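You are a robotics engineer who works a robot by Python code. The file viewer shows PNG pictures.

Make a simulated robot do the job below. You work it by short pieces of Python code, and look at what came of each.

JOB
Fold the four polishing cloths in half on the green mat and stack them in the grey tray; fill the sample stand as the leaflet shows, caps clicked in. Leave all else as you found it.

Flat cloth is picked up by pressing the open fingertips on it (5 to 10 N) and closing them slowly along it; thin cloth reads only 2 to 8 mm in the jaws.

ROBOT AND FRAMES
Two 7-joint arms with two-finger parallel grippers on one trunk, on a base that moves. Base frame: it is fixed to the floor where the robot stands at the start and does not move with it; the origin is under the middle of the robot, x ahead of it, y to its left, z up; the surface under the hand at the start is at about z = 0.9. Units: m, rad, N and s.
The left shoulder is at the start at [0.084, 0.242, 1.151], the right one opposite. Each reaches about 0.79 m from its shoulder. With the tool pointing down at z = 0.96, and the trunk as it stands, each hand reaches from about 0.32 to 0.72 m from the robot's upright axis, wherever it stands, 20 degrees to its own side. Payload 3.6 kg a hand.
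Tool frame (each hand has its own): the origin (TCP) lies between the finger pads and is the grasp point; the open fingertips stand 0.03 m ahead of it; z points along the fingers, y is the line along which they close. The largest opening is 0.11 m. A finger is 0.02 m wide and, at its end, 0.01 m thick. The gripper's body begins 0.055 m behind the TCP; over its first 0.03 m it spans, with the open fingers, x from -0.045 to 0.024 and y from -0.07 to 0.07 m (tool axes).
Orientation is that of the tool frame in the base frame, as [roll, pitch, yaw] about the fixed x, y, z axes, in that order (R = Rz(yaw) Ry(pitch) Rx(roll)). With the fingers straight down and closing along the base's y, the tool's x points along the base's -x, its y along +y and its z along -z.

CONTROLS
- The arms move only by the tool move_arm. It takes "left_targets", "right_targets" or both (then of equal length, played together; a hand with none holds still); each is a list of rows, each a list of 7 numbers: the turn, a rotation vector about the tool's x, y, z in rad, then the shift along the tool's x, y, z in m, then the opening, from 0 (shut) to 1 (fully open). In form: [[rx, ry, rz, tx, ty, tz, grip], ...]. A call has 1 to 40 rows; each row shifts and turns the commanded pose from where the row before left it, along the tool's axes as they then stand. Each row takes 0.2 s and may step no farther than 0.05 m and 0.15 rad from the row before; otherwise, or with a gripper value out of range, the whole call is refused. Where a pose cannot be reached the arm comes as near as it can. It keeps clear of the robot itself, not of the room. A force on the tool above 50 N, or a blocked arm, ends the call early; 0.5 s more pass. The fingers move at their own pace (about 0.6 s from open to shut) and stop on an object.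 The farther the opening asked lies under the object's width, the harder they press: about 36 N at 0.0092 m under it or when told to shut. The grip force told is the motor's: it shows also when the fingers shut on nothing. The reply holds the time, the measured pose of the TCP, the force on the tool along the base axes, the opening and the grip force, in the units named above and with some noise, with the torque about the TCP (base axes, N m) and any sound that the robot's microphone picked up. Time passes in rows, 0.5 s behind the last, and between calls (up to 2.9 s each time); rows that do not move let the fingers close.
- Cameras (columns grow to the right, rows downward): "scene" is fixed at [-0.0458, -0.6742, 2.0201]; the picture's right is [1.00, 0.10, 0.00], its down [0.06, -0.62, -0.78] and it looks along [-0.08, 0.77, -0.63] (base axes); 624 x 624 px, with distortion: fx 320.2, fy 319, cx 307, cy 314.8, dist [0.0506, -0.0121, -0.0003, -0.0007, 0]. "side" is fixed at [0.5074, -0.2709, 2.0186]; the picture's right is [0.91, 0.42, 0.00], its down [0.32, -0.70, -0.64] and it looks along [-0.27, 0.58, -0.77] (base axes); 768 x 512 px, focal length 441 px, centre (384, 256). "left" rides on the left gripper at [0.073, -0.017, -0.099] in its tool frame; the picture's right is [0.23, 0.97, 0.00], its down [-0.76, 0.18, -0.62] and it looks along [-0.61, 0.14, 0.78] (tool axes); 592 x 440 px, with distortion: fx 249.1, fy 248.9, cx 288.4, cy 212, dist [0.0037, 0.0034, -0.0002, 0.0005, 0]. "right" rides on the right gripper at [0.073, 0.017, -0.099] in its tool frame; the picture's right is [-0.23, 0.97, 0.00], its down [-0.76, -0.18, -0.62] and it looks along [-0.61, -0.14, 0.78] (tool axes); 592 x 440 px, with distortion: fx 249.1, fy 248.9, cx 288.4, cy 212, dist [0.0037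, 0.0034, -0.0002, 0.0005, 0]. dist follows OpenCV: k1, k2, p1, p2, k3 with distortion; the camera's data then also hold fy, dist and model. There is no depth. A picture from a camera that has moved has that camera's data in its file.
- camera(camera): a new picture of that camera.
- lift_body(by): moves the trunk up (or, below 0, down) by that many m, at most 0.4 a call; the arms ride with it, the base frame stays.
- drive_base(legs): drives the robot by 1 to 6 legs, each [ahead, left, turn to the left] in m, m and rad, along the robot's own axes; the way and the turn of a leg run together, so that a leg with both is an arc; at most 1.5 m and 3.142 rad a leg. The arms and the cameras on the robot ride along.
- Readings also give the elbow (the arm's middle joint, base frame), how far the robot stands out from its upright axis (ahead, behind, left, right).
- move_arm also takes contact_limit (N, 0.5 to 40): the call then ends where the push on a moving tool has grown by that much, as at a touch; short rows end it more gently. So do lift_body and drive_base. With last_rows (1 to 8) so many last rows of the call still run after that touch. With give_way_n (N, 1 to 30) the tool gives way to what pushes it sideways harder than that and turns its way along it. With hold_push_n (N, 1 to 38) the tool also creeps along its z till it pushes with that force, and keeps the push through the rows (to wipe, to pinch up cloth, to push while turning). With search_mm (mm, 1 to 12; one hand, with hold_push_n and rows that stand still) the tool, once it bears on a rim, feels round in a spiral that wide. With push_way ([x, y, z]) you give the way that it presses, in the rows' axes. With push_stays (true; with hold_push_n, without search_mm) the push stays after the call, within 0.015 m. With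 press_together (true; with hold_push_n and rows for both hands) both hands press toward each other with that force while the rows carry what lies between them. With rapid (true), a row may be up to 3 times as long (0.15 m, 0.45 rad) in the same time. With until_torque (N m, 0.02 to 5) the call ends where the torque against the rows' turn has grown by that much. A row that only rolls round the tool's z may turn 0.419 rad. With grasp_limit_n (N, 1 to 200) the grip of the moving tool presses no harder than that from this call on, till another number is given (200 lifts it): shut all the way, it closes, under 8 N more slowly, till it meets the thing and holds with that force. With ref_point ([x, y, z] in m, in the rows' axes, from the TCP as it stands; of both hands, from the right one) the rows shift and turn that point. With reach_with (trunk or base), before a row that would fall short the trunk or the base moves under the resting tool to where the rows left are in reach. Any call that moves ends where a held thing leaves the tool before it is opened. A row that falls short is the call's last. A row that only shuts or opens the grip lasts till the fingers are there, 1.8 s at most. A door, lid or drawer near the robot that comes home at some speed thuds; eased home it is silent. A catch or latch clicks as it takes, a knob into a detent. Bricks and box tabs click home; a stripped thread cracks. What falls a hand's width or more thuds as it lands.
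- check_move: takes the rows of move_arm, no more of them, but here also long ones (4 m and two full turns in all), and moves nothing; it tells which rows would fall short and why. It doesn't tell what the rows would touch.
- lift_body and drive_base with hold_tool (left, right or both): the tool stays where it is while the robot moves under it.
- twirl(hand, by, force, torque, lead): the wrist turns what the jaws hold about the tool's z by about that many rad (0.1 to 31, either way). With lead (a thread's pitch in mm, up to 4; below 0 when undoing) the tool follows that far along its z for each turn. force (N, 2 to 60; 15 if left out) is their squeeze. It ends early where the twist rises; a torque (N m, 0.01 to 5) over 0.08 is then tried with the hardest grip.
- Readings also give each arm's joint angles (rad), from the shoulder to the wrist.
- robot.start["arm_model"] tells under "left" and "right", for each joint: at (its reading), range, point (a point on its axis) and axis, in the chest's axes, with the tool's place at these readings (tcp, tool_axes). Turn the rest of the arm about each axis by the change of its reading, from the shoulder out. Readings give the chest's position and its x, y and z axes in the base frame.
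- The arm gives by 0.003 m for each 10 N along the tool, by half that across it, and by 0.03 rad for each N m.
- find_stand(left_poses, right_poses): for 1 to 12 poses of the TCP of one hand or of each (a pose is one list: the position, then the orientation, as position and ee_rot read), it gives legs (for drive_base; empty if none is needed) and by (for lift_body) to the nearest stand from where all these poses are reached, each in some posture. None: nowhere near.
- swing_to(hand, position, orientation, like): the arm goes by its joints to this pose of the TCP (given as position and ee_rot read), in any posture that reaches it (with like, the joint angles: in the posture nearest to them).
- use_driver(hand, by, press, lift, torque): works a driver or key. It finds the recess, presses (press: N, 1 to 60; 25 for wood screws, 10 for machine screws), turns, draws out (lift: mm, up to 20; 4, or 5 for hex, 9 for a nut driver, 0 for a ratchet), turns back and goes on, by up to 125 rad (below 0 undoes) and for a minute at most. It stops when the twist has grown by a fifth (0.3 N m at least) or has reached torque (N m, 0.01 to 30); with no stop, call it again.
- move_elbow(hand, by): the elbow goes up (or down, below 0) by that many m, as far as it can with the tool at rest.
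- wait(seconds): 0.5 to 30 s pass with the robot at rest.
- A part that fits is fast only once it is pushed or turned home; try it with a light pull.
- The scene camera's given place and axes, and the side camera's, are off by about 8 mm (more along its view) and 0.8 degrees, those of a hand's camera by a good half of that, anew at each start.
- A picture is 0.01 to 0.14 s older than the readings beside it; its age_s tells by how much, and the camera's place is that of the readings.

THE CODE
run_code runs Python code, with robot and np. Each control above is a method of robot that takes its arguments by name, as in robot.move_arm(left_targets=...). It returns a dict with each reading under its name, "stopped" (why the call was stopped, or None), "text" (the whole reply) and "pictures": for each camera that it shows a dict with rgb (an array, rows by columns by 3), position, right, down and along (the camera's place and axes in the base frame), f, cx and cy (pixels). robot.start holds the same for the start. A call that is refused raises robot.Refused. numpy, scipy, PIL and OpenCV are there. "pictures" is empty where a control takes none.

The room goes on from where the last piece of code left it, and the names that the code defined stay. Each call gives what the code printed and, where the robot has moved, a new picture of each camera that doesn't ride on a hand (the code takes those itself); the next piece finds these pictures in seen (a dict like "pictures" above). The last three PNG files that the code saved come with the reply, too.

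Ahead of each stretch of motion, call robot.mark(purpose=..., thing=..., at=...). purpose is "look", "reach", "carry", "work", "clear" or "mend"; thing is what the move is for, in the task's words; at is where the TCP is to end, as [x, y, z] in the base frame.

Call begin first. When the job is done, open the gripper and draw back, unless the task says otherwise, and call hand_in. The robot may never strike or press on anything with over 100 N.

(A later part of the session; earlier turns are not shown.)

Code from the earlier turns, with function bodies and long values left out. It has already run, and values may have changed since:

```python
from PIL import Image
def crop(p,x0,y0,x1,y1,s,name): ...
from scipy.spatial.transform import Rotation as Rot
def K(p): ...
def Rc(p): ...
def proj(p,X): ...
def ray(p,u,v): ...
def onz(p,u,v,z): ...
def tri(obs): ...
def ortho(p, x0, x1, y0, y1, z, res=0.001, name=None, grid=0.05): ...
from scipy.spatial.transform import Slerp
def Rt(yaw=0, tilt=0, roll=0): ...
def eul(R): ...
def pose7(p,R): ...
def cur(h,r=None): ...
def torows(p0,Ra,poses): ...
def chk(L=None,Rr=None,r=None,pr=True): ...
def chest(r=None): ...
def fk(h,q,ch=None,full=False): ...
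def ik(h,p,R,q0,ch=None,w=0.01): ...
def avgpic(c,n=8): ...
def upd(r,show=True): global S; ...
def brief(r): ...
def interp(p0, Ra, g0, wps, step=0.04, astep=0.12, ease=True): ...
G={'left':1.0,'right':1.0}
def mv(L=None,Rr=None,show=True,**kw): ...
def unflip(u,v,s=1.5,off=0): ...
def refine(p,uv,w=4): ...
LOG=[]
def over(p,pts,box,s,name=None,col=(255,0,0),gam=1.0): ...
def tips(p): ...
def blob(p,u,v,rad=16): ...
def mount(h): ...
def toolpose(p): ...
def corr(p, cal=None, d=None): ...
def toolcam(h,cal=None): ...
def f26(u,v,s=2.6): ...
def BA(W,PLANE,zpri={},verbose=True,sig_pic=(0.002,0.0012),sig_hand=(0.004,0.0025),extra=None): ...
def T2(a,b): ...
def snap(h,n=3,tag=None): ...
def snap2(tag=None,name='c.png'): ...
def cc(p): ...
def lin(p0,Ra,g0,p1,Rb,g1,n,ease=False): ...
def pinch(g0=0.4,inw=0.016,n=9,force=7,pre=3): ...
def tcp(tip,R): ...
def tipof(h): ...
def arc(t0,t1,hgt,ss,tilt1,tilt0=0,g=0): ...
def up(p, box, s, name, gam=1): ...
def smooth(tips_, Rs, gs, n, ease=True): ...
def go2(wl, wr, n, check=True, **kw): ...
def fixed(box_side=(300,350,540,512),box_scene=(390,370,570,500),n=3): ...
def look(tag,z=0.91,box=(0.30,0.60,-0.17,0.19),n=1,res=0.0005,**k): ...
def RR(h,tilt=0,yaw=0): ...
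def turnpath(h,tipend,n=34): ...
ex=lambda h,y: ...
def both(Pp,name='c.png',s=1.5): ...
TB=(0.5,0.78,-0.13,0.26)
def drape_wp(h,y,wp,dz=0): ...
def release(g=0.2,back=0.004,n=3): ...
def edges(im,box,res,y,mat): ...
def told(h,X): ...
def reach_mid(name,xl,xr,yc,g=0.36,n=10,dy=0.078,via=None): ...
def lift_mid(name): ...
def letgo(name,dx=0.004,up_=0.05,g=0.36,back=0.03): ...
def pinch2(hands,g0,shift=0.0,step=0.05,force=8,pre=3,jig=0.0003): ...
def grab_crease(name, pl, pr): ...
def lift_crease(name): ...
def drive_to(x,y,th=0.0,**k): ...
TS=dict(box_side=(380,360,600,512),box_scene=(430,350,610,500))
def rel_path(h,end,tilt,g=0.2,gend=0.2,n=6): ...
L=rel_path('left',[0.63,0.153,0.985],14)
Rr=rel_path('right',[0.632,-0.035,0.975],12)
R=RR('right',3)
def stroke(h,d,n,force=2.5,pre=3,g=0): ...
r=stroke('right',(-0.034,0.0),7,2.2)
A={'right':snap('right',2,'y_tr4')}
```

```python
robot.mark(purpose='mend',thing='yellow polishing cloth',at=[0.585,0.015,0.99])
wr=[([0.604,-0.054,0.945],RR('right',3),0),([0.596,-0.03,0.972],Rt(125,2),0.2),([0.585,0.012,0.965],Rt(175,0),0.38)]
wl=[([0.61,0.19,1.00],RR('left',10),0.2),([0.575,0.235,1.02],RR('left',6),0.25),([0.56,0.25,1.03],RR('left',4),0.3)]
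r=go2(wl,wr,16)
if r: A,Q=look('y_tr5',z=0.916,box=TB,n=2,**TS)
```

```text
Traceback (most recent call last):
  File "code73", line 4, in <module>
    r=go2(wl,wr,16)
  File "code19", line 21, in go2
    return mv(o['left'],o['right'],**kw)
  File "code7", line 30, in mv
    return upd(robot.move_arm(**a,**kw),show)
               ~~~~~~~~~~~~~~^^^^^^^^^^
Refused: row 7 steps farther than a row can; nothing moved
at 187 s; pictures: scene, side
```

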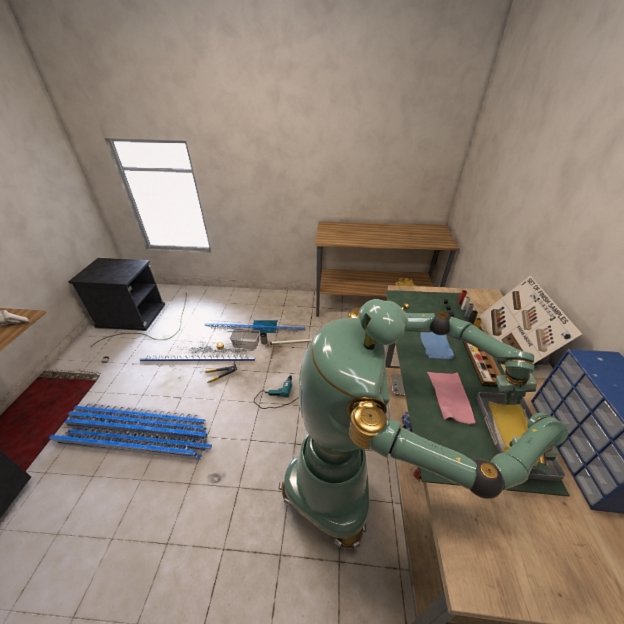

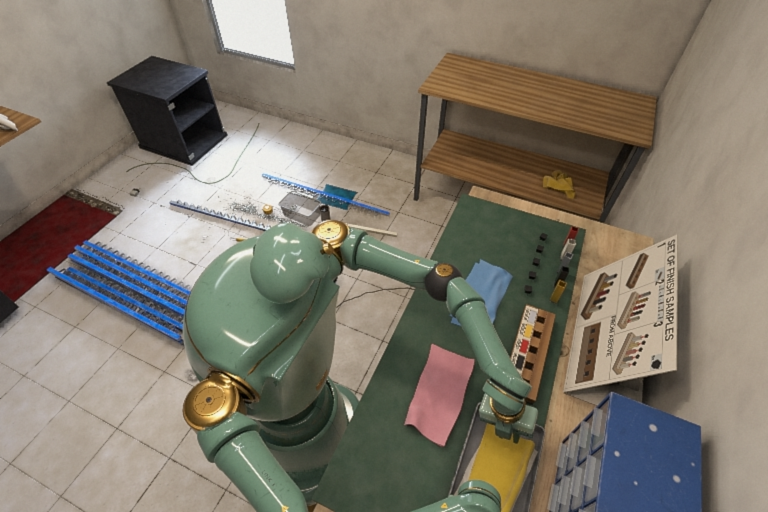

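```python
G['right']=0; G['left']=0.2
from scipy.interpolate import PchipInterpolator
def prof(n,ramp=2.0):
    # trapezoid speed profile, returns fractions for rows 1..n
    t=(np.arange(n)+0.5); v=np.minimum(1,np.minimum(t+0.2,n-t+0.2)/ramp); s=np.cumsum(v); return s/s[-1]
def plan(h,wps,v=0.04,w=0.135,n=None,start=None):
    # wps: (TCP pos,R,g); smooth path, timed by both shift and turn
    p0,R0_,g0=start or (*cur(h),G[h])
    P=np.array([p0]+[a[0] for a in wps],float); Rs=Rot.from_matrix(np.array([R0_]+[a[1] for a in wps])); gs=[g0]+[a[2] for a in wps]
    ang=(Rs[:-1].inv()*Rs[1:]).magnitude(); dist=np.linalg.norm(np.diff(P,axis=0),axis=1)
    c=np.maximum(np.maximum(dist/v,ang/w),0.3); d=np.r_[0,np.cumsum(c)]; tot=d[-1]; d/=tot
    sp=PchipInterpolator(d,P); sl=Slerp(d,Rs)
    m=n or max(2,int(np.ceil(tot+1.3)))
    while True:
        ss=np.clip(prof(m),0,1); out=[(sp(s),sl(s).as_matrix(),float(np.clip(np.interp(s,d,gs),0,1))) for s in ss]
        rows=np.array(torows(p0,R0_,out))
        if np.linalg.norm(rows[:,:3],axis=1).max()<0.148 and np.linalg.norm(rows[:,3:6],axis=1).max()<0.0495: return out
        m+=1
def go(wl=None,wr=None,v=0.04,w=0.135,n=None,check=True,**kw):
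    o={h:plan(h,x,v,w,n) if x else None for h,x in(('left',wl),('right',wr))}
    if wl and wr:
        m=max(len(o['left']),len(o['right'])); o={h:plan(h,x,v,w,m) for h,x in(('left',wl),('right',wr))}
    if check:
        c=chk(o['left'],o['right'],pr=False)
        if 'every row' not in c['text']: print(c['text']); return None
    g_=dict(G)
    try: return mv(o['left'],o['right'],**kw)
    except robot.Refused:
        G.update(g_); raise
T_=lambda w:[(tcp(np.array(a[0],float),a[1]),a[1],a[2]) for a in w]
robot.mark(purpose='mend',thing='yellow polishing cloth',at=[0.585,0.012,0.995])
r=go(T_(wl),T_(wr))
if r: A,Q=look('y_tr5',z=0.916,box=TB,n=2,**TS)
```

```text
t=190.3 stop=None base=[-0.0238, 0.1271, 0.018]
 l p=[0.558, 0.2498, 1.0602] rot=[3.066, 0.0, 1.569] F=[-0.1, 0.1, 0.2] op=0.0325 gf=0.0
 r p=[0.5846, 0.0124, 0.9936] rot=[3.14, 0.004, -0.089] F=[0.0, 0.0, 0.0] op=0.0406 gf=0.1 {"left joints allow a turn about the tool's z of": [4.887, -1.396], "right joints allow a turn about the tool's z of": [2.967, -3.316]}
at 190 s; pictures: scene, side, b.png, a.png, c.png
```

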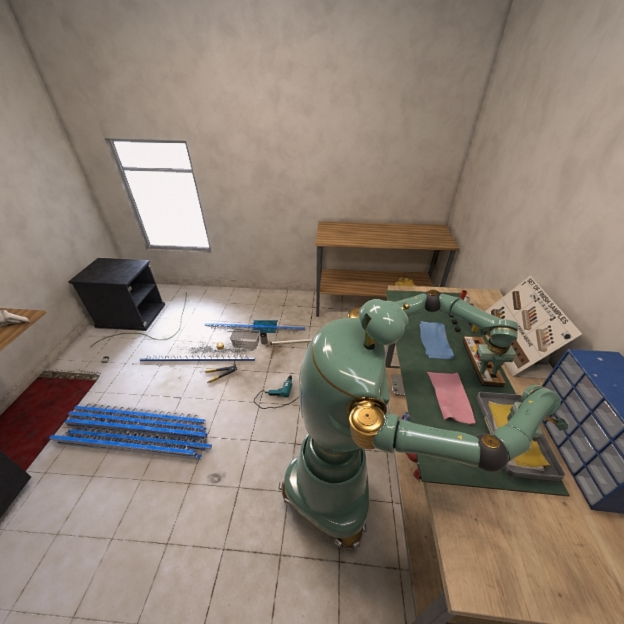

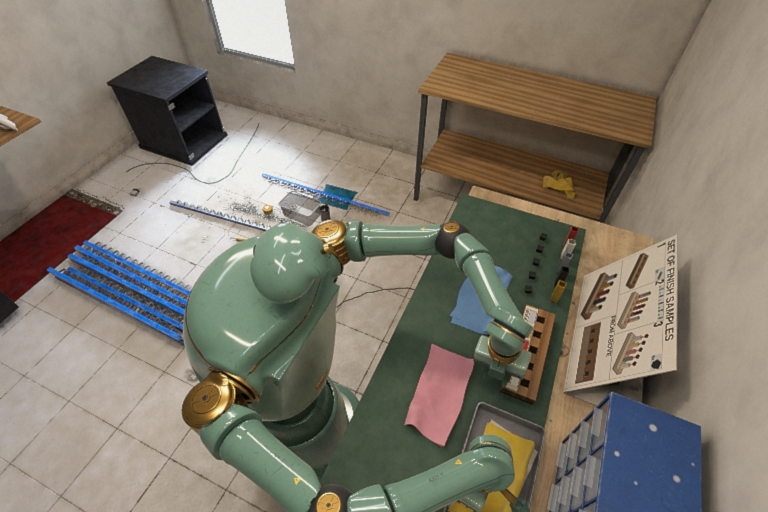

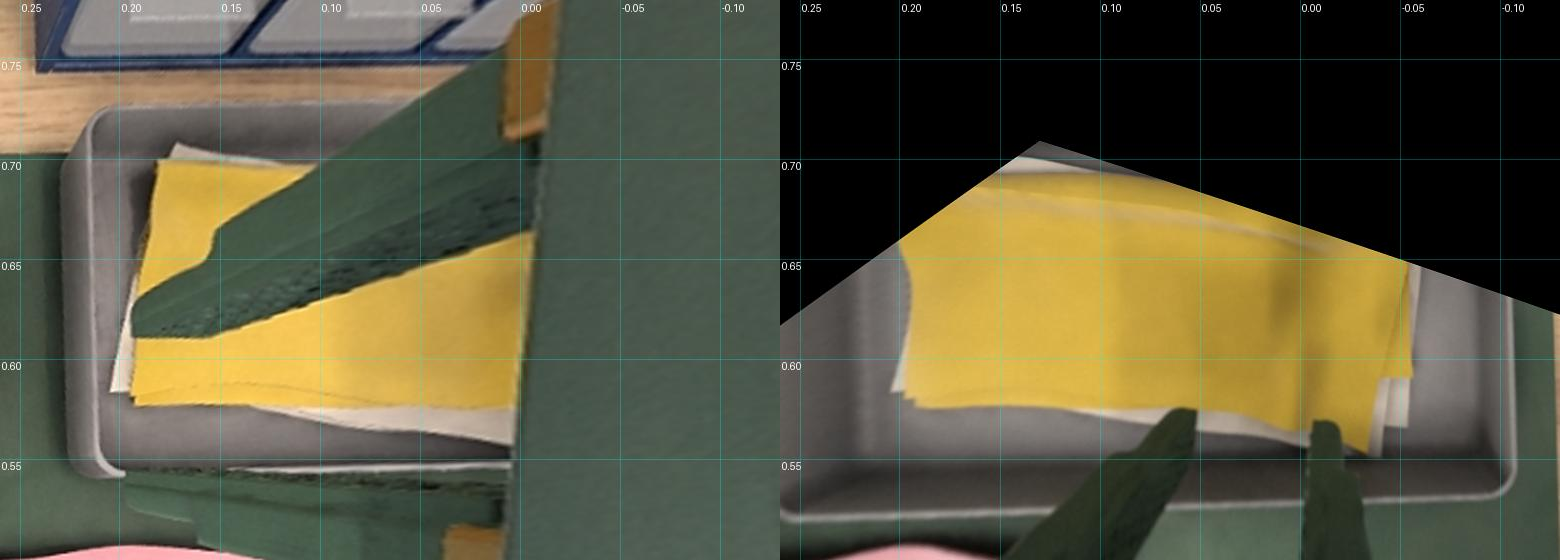

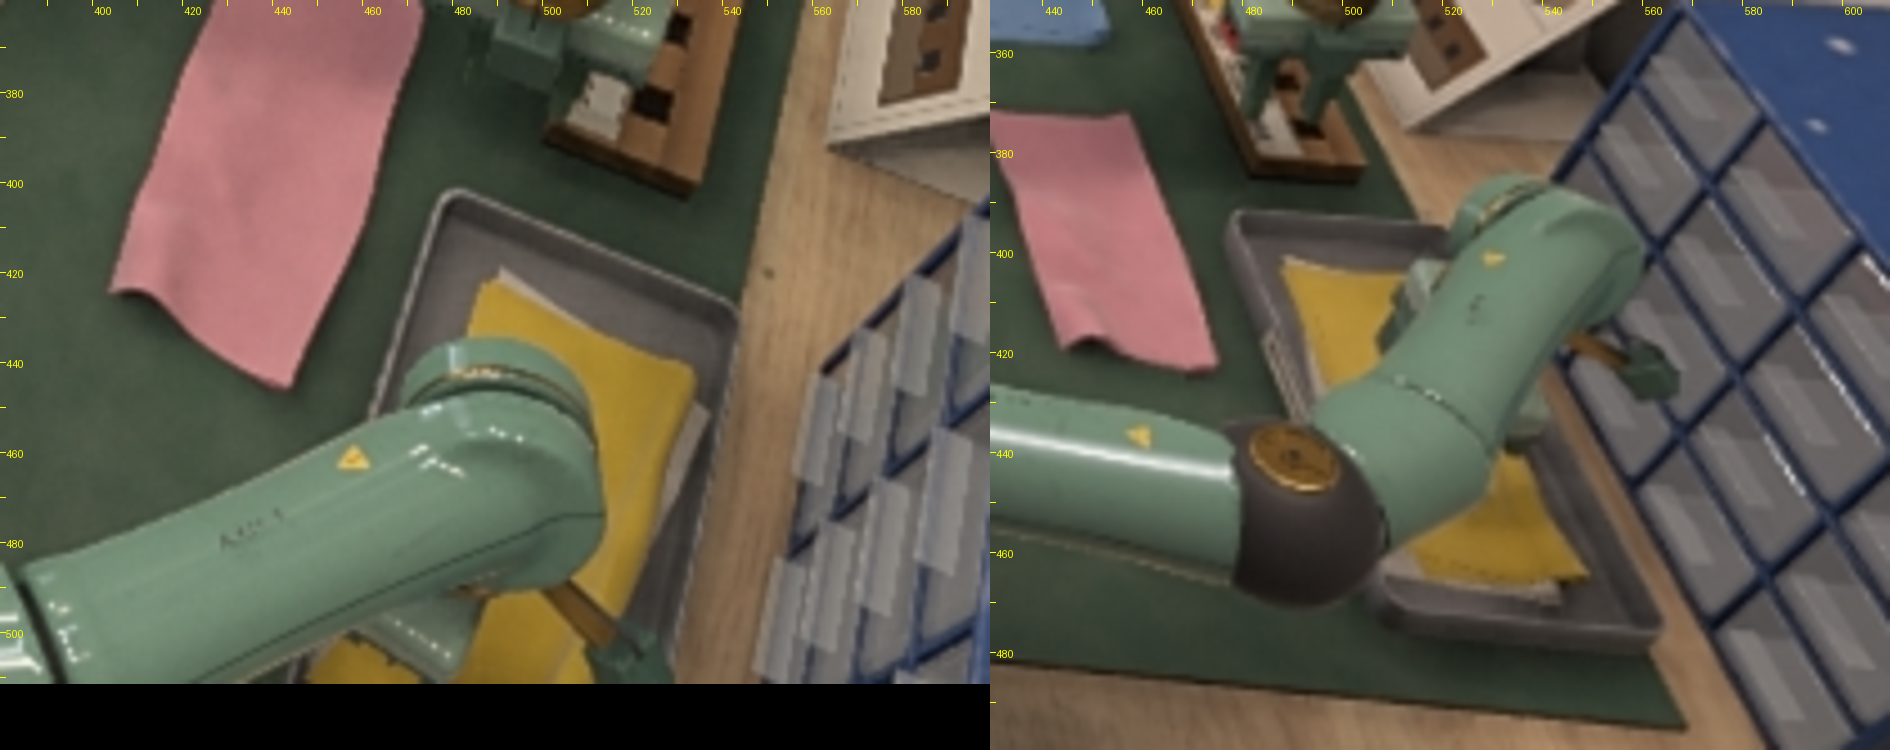

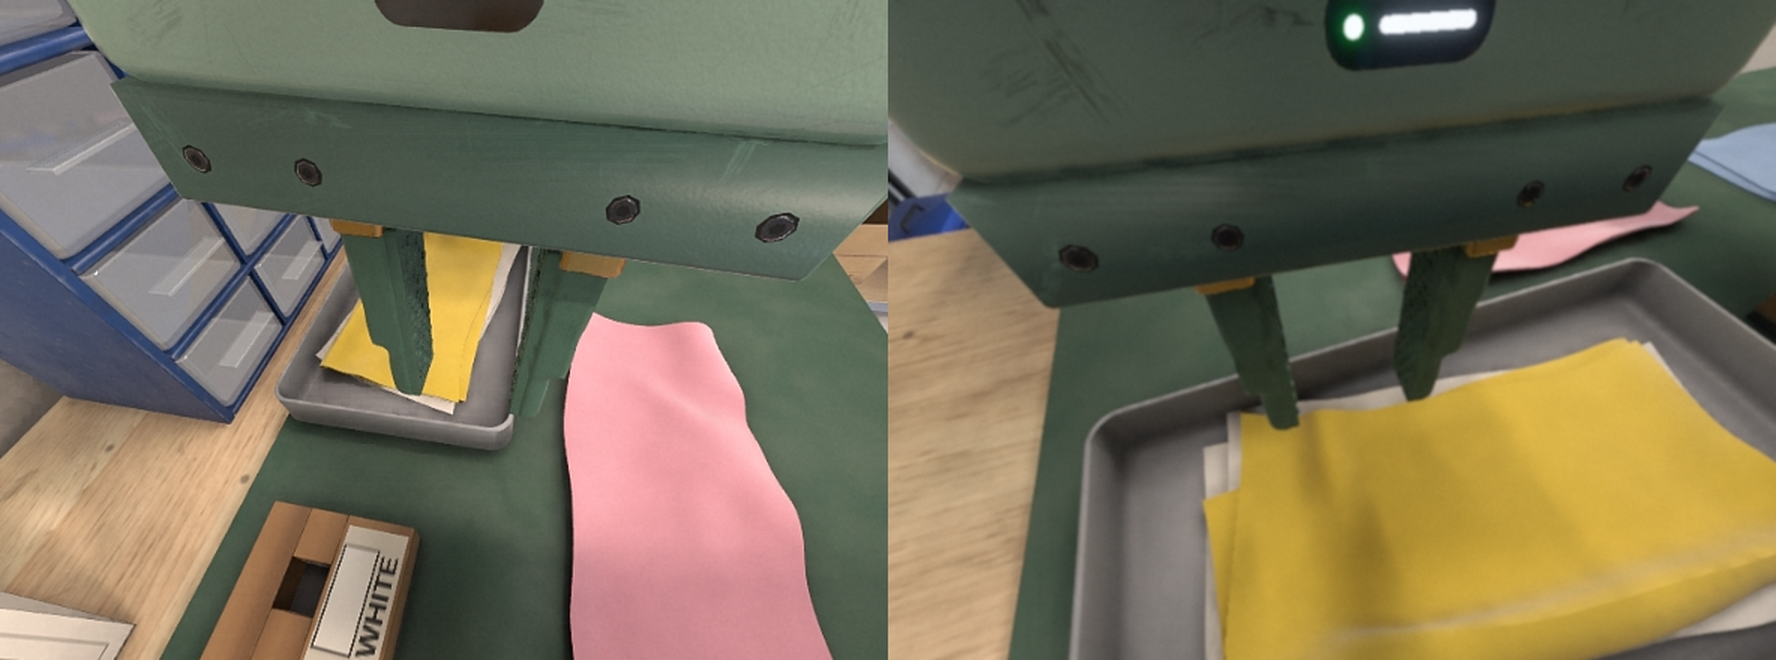

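```python
P4=[p for p in LOG if p['tag']=='y_tr4'][-1]; P5=A['right']; L5=A['left']
ims=[]
for p in (P4,P5,L5):
    print(np.round(cc(p)['position'],4))
    ortho(cc(p),0.54,0.73,-0.08,0.08,0.918,0.00025,'/tmp/t.png',0.01); ims.append(np.array(Image.open('/tmp/t.png')))
im=np.hstack(ims).astype(float); im=np.clip((im-40)*1.5,0,255).astype(np.uint8); Image.fromarray(im).save('b.png')
over(Q['scene'],[],(500,430,570,485),14,'a.png',gam=.8)
```

```text
[ 0.5799 -0.1261  1.0442]
[ 0.6579 -0.0118  1.0909]
[0.5375 0.326  1.155 ]
at 190 s; pictures: t.png, b.png, a.png
```

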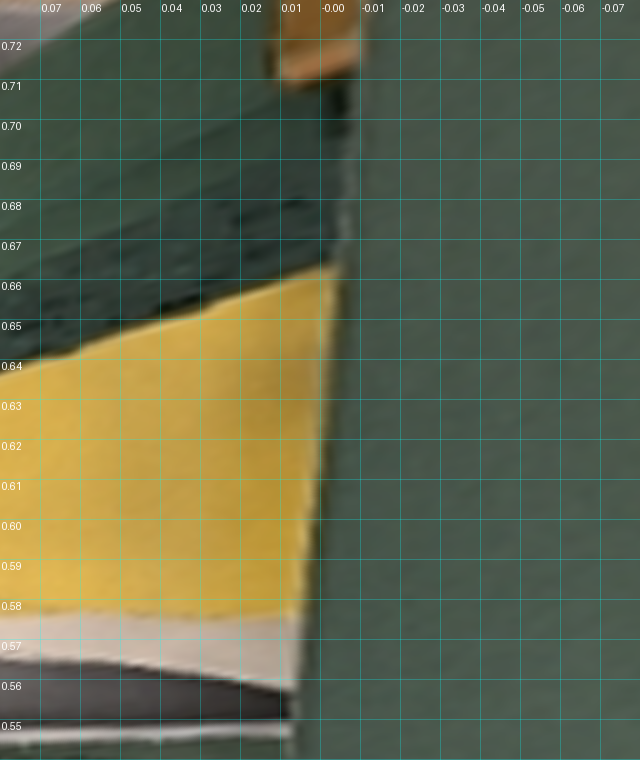

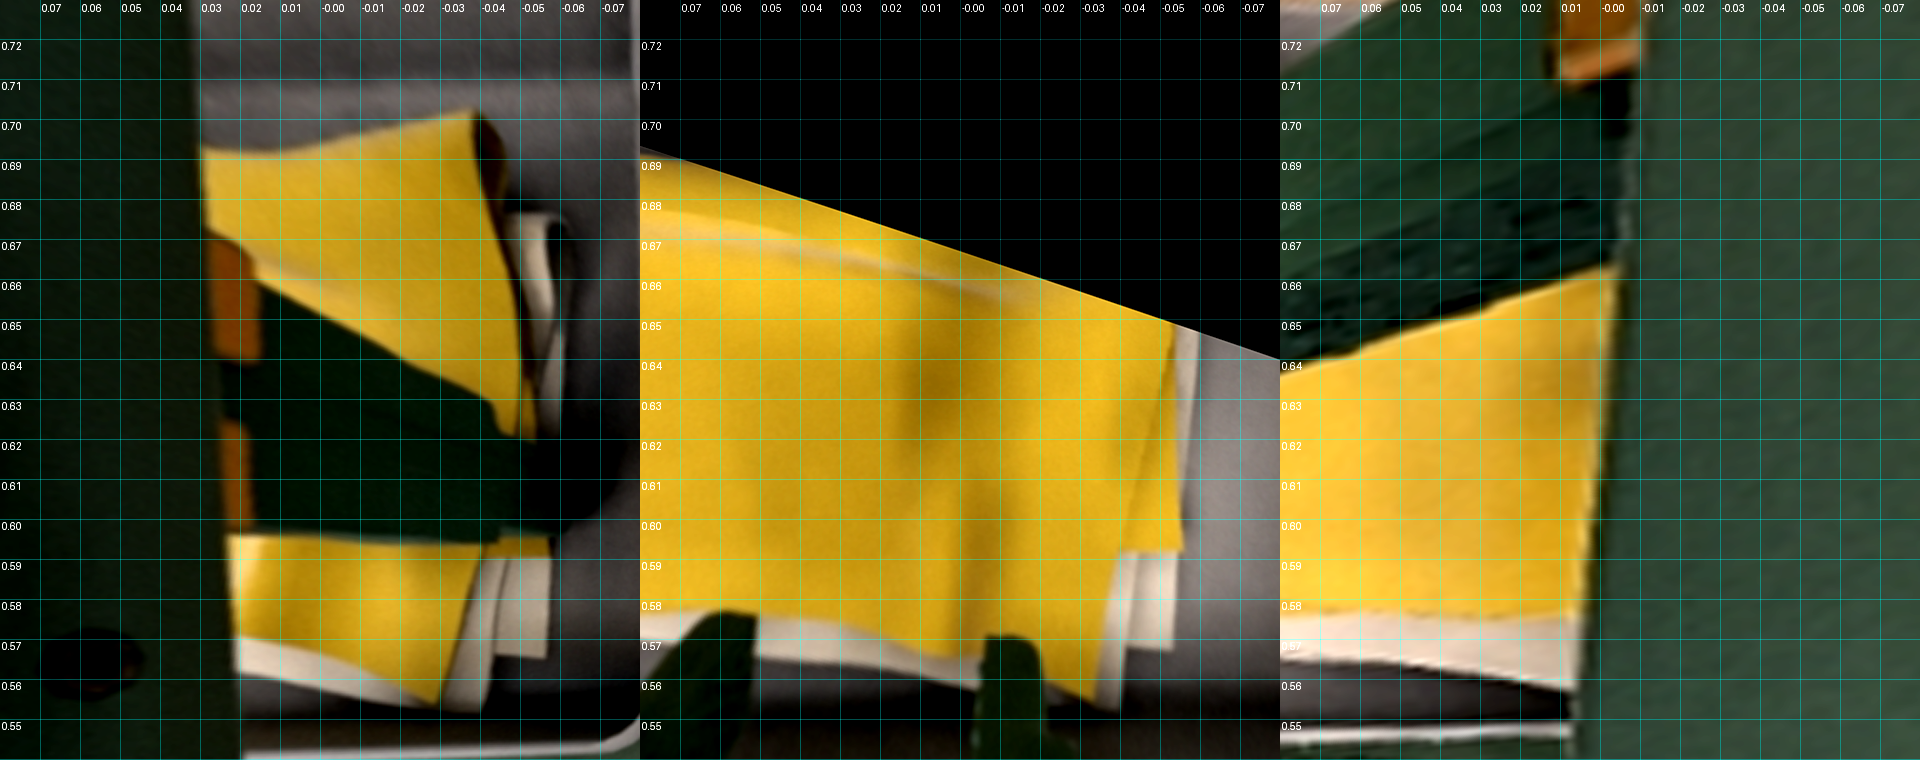

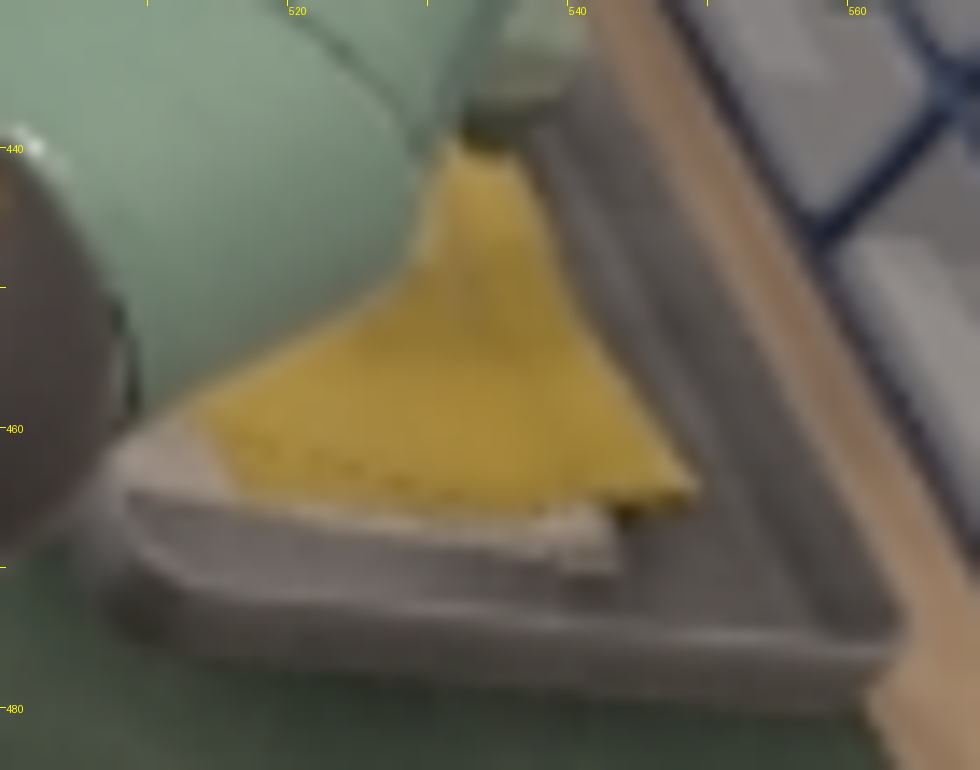

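```python
robot.mark(purpose='mend',thing='yellow polishing cloth',at=[0.587,0.003,0.9515])
R=Rt(173,0)
r=go(None,[(np.array([0.587,0.004,0.962]),R,0.4),(np.array([0.587,0.004,0.9522]),R,0.4)],v=0.015)
p=snap('right',2,'y_tr6'); over(p,[],(120,20,430,280),4,'c.png')
```

```text
t=191.7 stop=None base=[-0.0238, 0.1271, 0.018]
 l p=[0.5576, 0.2498, 1.0598] rot=[3.066, -0.002, 1.569] F=[-0.2, 0.1, 0.1] op=0.0325 gf=0.0
 r p=[0.5876, 0.0035, 0.9529] rot=[-3.14, 0.0, -0.122] F=[-0.3, 0.3, -0.3] op=0.0437 gf=0.0 {"right joints allow a turn about the tool's z of": [2.967, -3.316]}
at 192 s; pictures: scene, side, c.png
```

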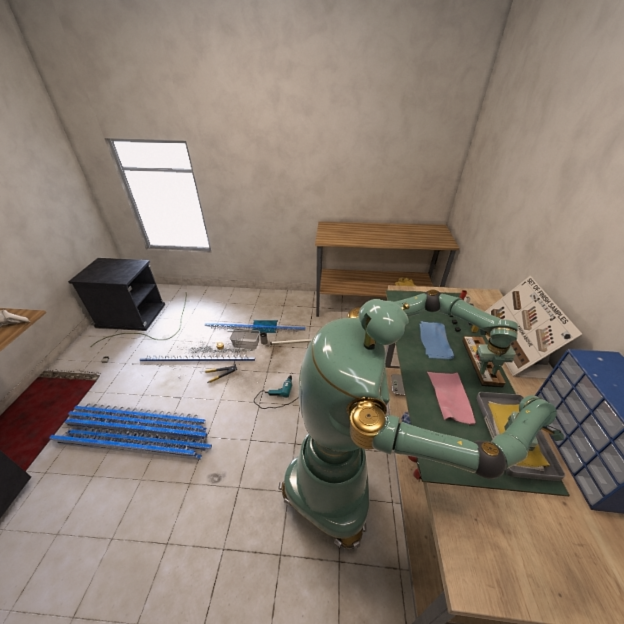

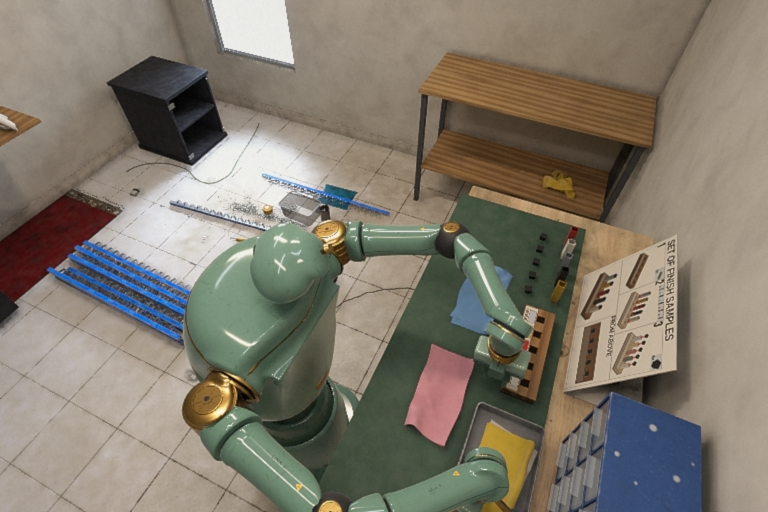

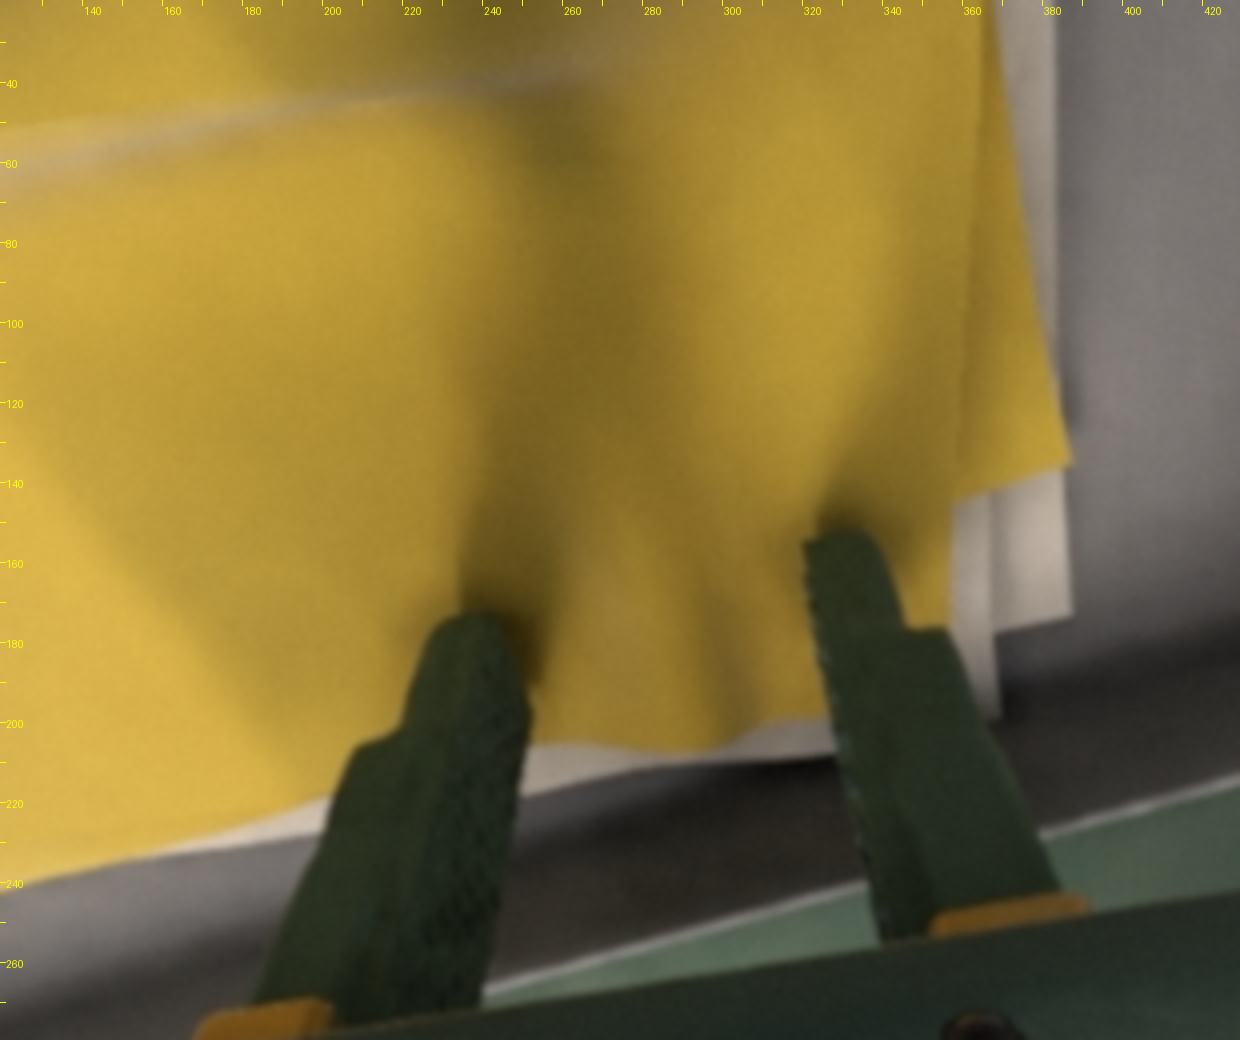

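```python
robot.mark(purpose='mend',thing='yellow polishing cloth',at=[0.587,0.004,0.9515])
rows=[[0,0,0,0,0,0.0013,0.4]]+[[0,0,0,0,0,0,g] for g in (0.33,0.26,0.19,0.12,0,0,0)]
r=upd(robot.move_arm(right_targets=rows)); G['right']=0
p=snap('right',2,'y_tr7'); over(p,[],(120,20,430,280),4,'c.png')
```

```text
t=199.0 stop=None base=[-0.0238, 0.1271, 0.018]
 l p=[0.5576, 0.2498, 1.0598] rot=[3.066, -0.002, 1.569] F=[-0.2, 0.1, 0.1] op=0.0325 gf=0.1
 r p=[0.5877, 0.0039, 0.9511] rot=[-3.14, 0.003, -0.122] F=[-0.3, 0.0, 0.1] op=0.0021 gf=35.9 {'left_mean force': [-0.09, 0.12, 0.13], 'right_mean force': [-0.3, 0.02, -0.11], "right joints allow a turn about the tool's z of": [2.967, -3.316]}
at 199 s; pictures: scene, side, c.png
```

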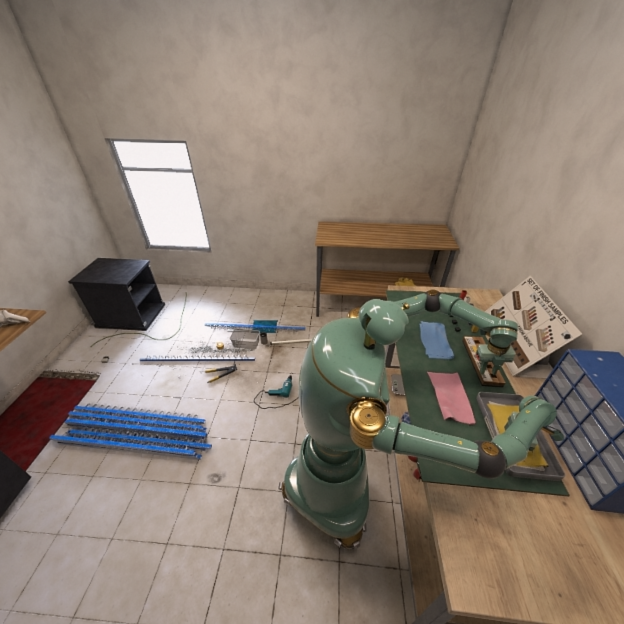

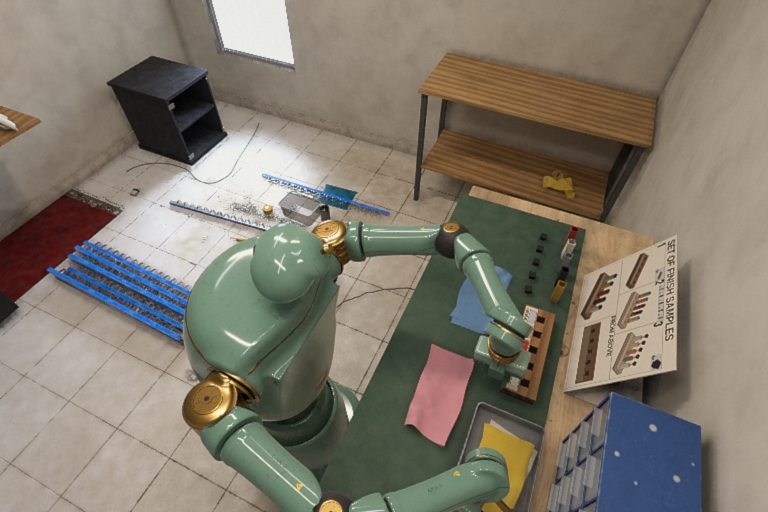

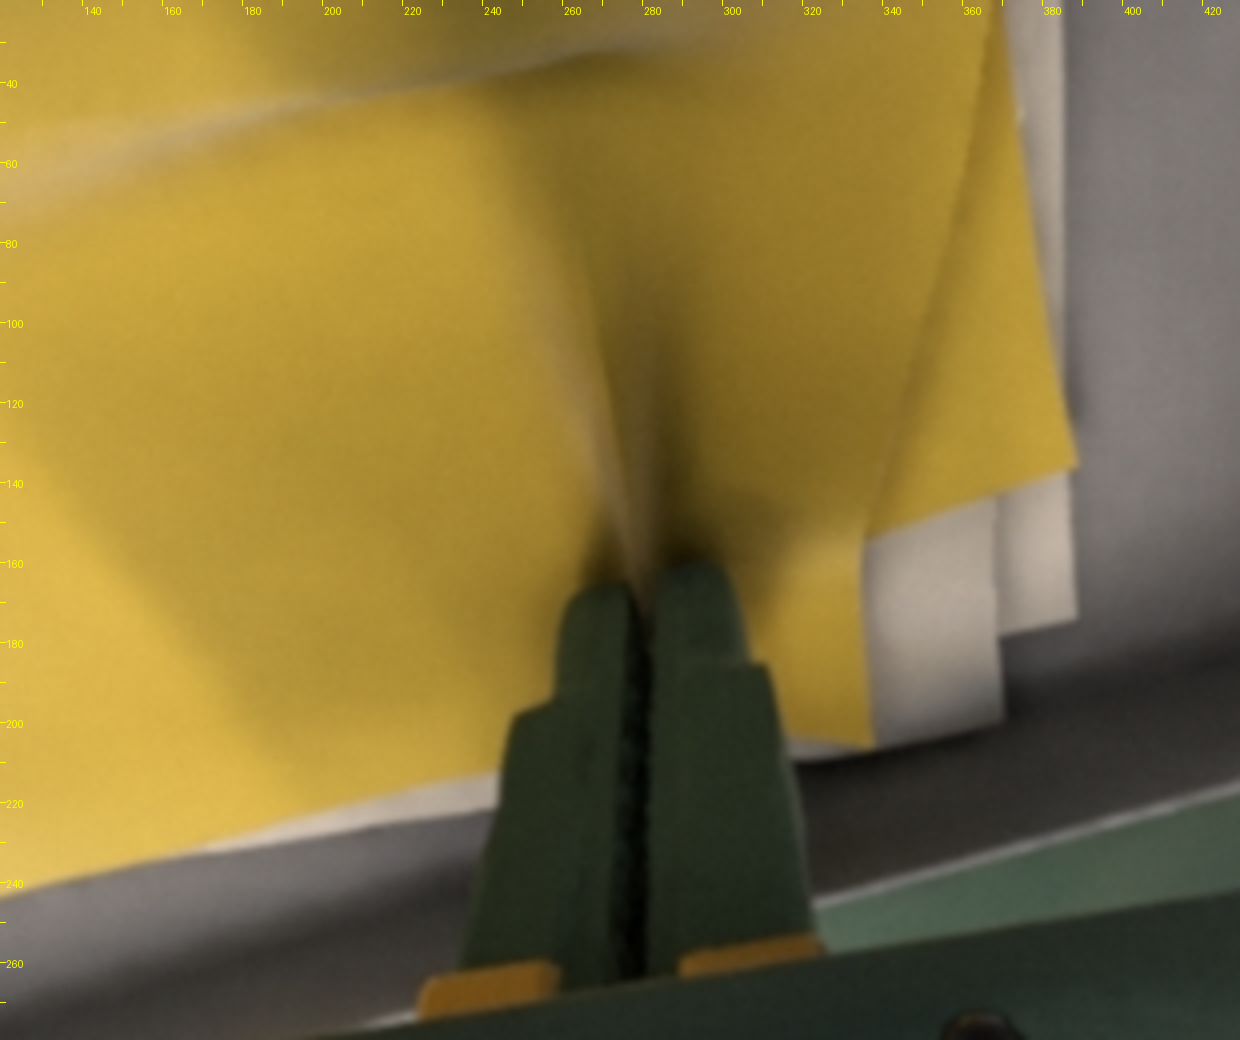

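```python
robot.mark(purpose='mend',thing='yellow polishing cloth',at=[0.612,-0.006,0.954])
r=go(None,[(np.array([0.594,0.001,0.9545]),Rt(176),0),(np.array([0.612,-0.006,0.9545]),Rt(183),0)],v=0.007)
A,Q=look('y_tr8',z=0.918,box=TB,n=2,**TS)
```

```text
t=200.7 stop=None base=[-0.0238, 0.1271, 0.018]
 l p=[0.5576, 0.2497, 1.0598] rot=[3.066, -0.002, 1.569] F=[0.0, -0.1, 0.1] op=0.0325 gf=0.0
 r p=[0.6115, -0.0062, 0.9544] rot=[-3.141, -0.005, 0.054] F=[-0.3, 0.0, 0.0] op=0.0021 gf=36.1 {"right joints allow a turn about the tool's z of": [3.142, -3.142]}
at 201 s; pictures: scene, side, b.png, a.png, c.png
```

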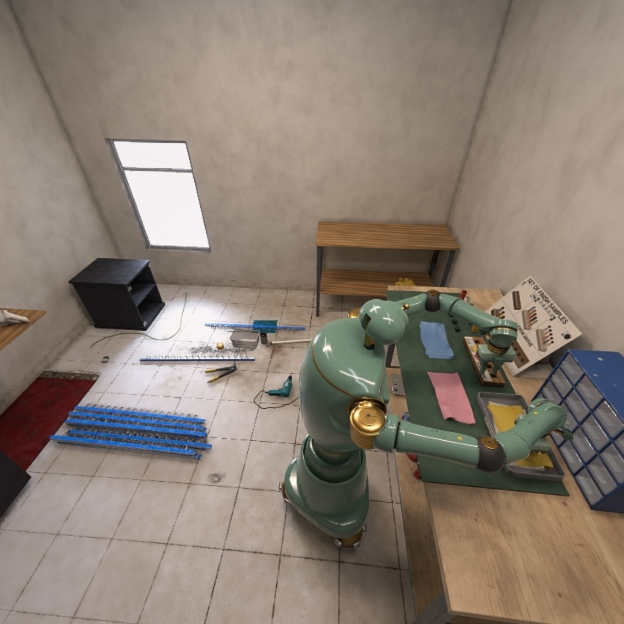

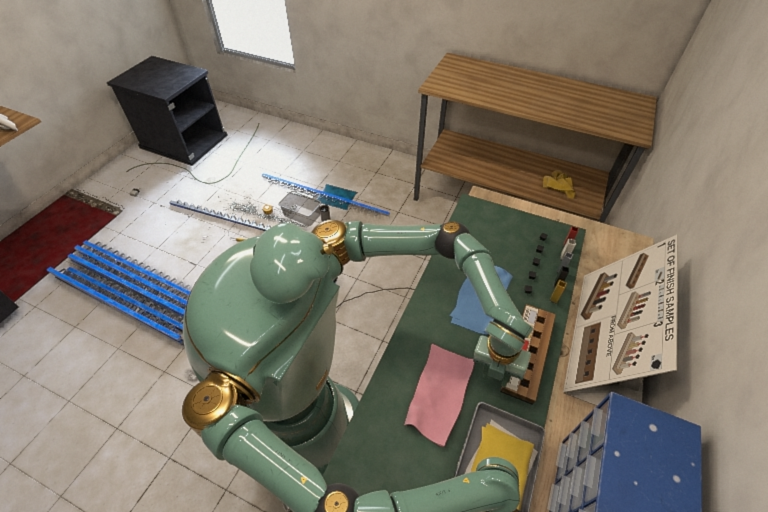

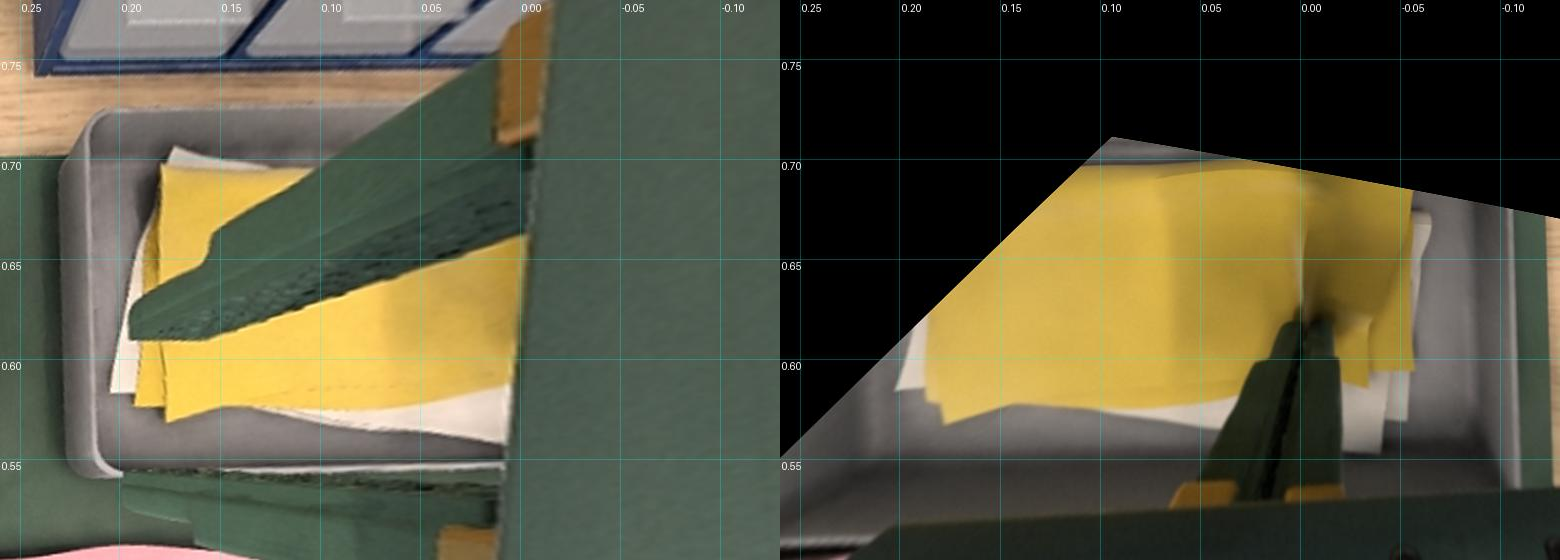

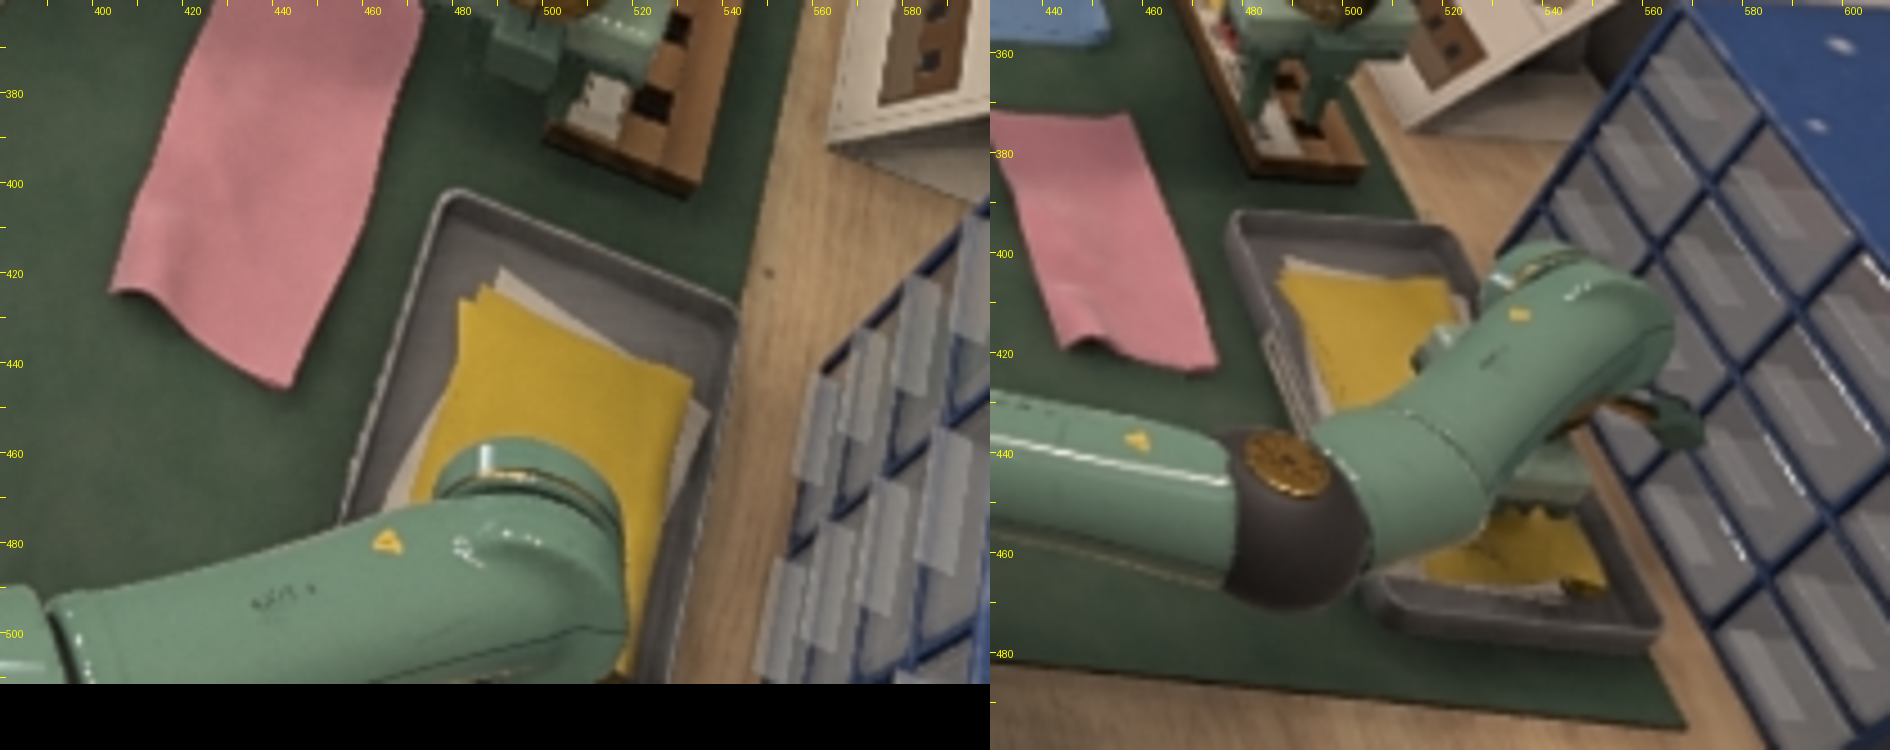

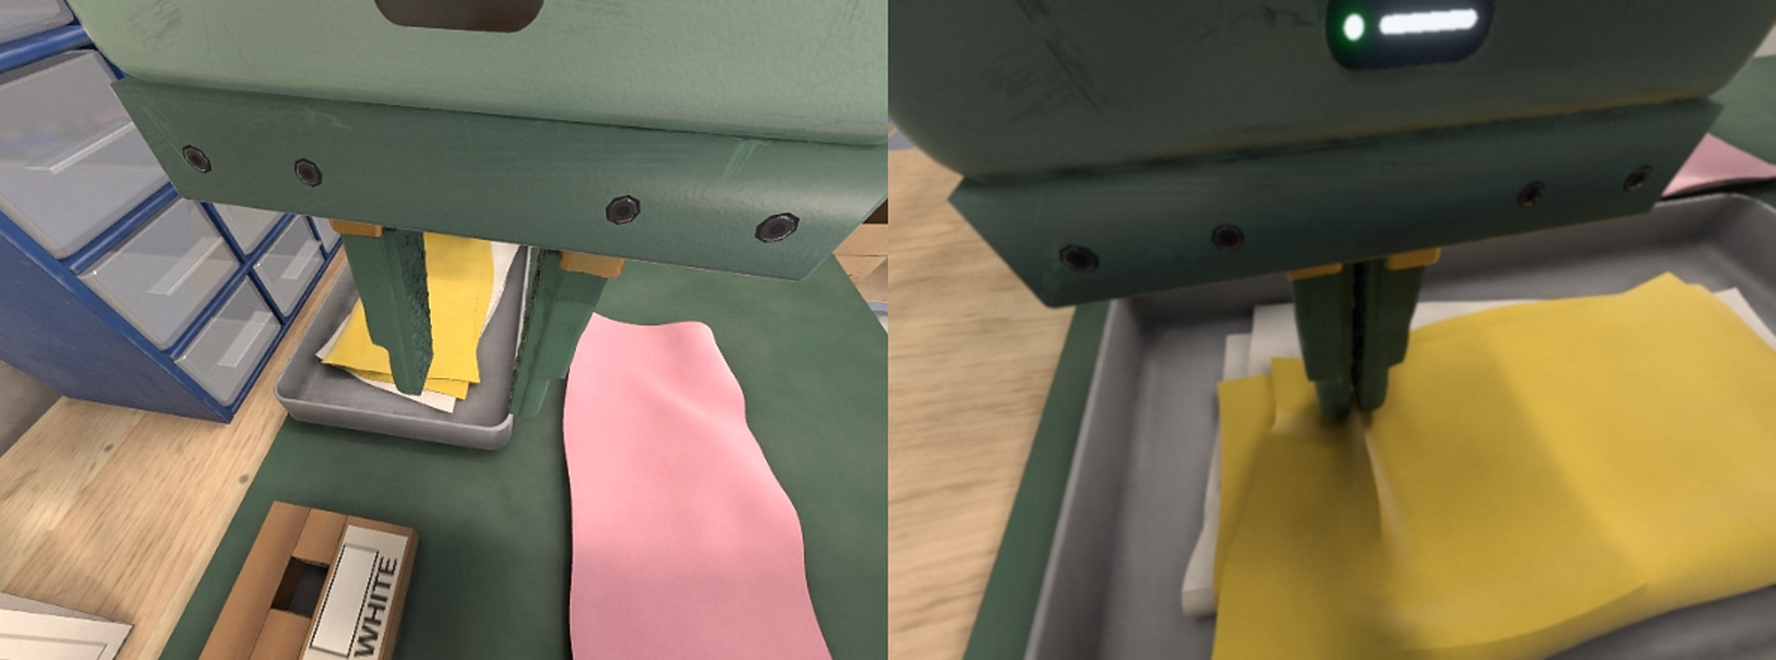

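```python
robot.mark(purpose='mend',thing='yellow polishing cloth',at=[0.615,-0.007,0.950])
rows=[[0.003,0,0,0.003,0,0.002,0],[0,0,0,0,0,0,0],[0,0,0,0,0,0,0]]+[[0,0,0,0.0003,0,0,g] for g in (0.12,0.2,0.28,0.36,0.44,0.44)]
rows[0][0]=0
r=upd(robot.move_arm(right_targets=rows,hold_push_n=1.8)); G['right']=0.44
robot.mark(purpose='clear',thing='yellow polishing cloth',at=[0.57,0.05,1.05])
p,R=cur('right')
r=go(None,[(p+[0,0,0.025],R,0.44),(np.array([0.595,0.015,1.02]),Rt(140),0.36),(np.array([0.565,0.045,1.05]),Rt(90,4),0.3)])
A,Q=look('y_tr9',z=0.918,box=TB,n=2,**TS)
```

```text
t=203.3 stop=None base=[-0.0238, 0.1271, 0.018]
 l p=[0.5575, 0.2498, 1.0598] rot=[3.066, -0.002, 1.569] F=[-0.1, 0.0, 0.2] op=0.0325 gf=0.1
 r p=[0.6167, -0.0056, 0.9487] rot=[3.14, -0.002, 0.052] F=[-0.3, 0.0, 0.5] op=0.0483 gf=0.1 {"right joints allow a turn about the tool's z of": [3.142, -3.142]}
t=206.6 stop=None base=[-0.0238, 0.1271, 0.018]
 l p=[0.5575, 0.2497, 1.0598] rot=[3.066, -0.002, 1.569] F=[-0.2, -0.1, 0.3] op=0.0325 gf=0.0
 r p=[0.5648, 0.0449, 1.0496] rot=[3.141, 0.066, -1.571] F=[-0.1, -0.1, 0.0] op=0.0333 gf=0.0 {"right joints allow a turn about the tool's z of": [1.396, -4.887]}
at 207 s; pictures: scene, side, b.png, a.png, c.png
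```

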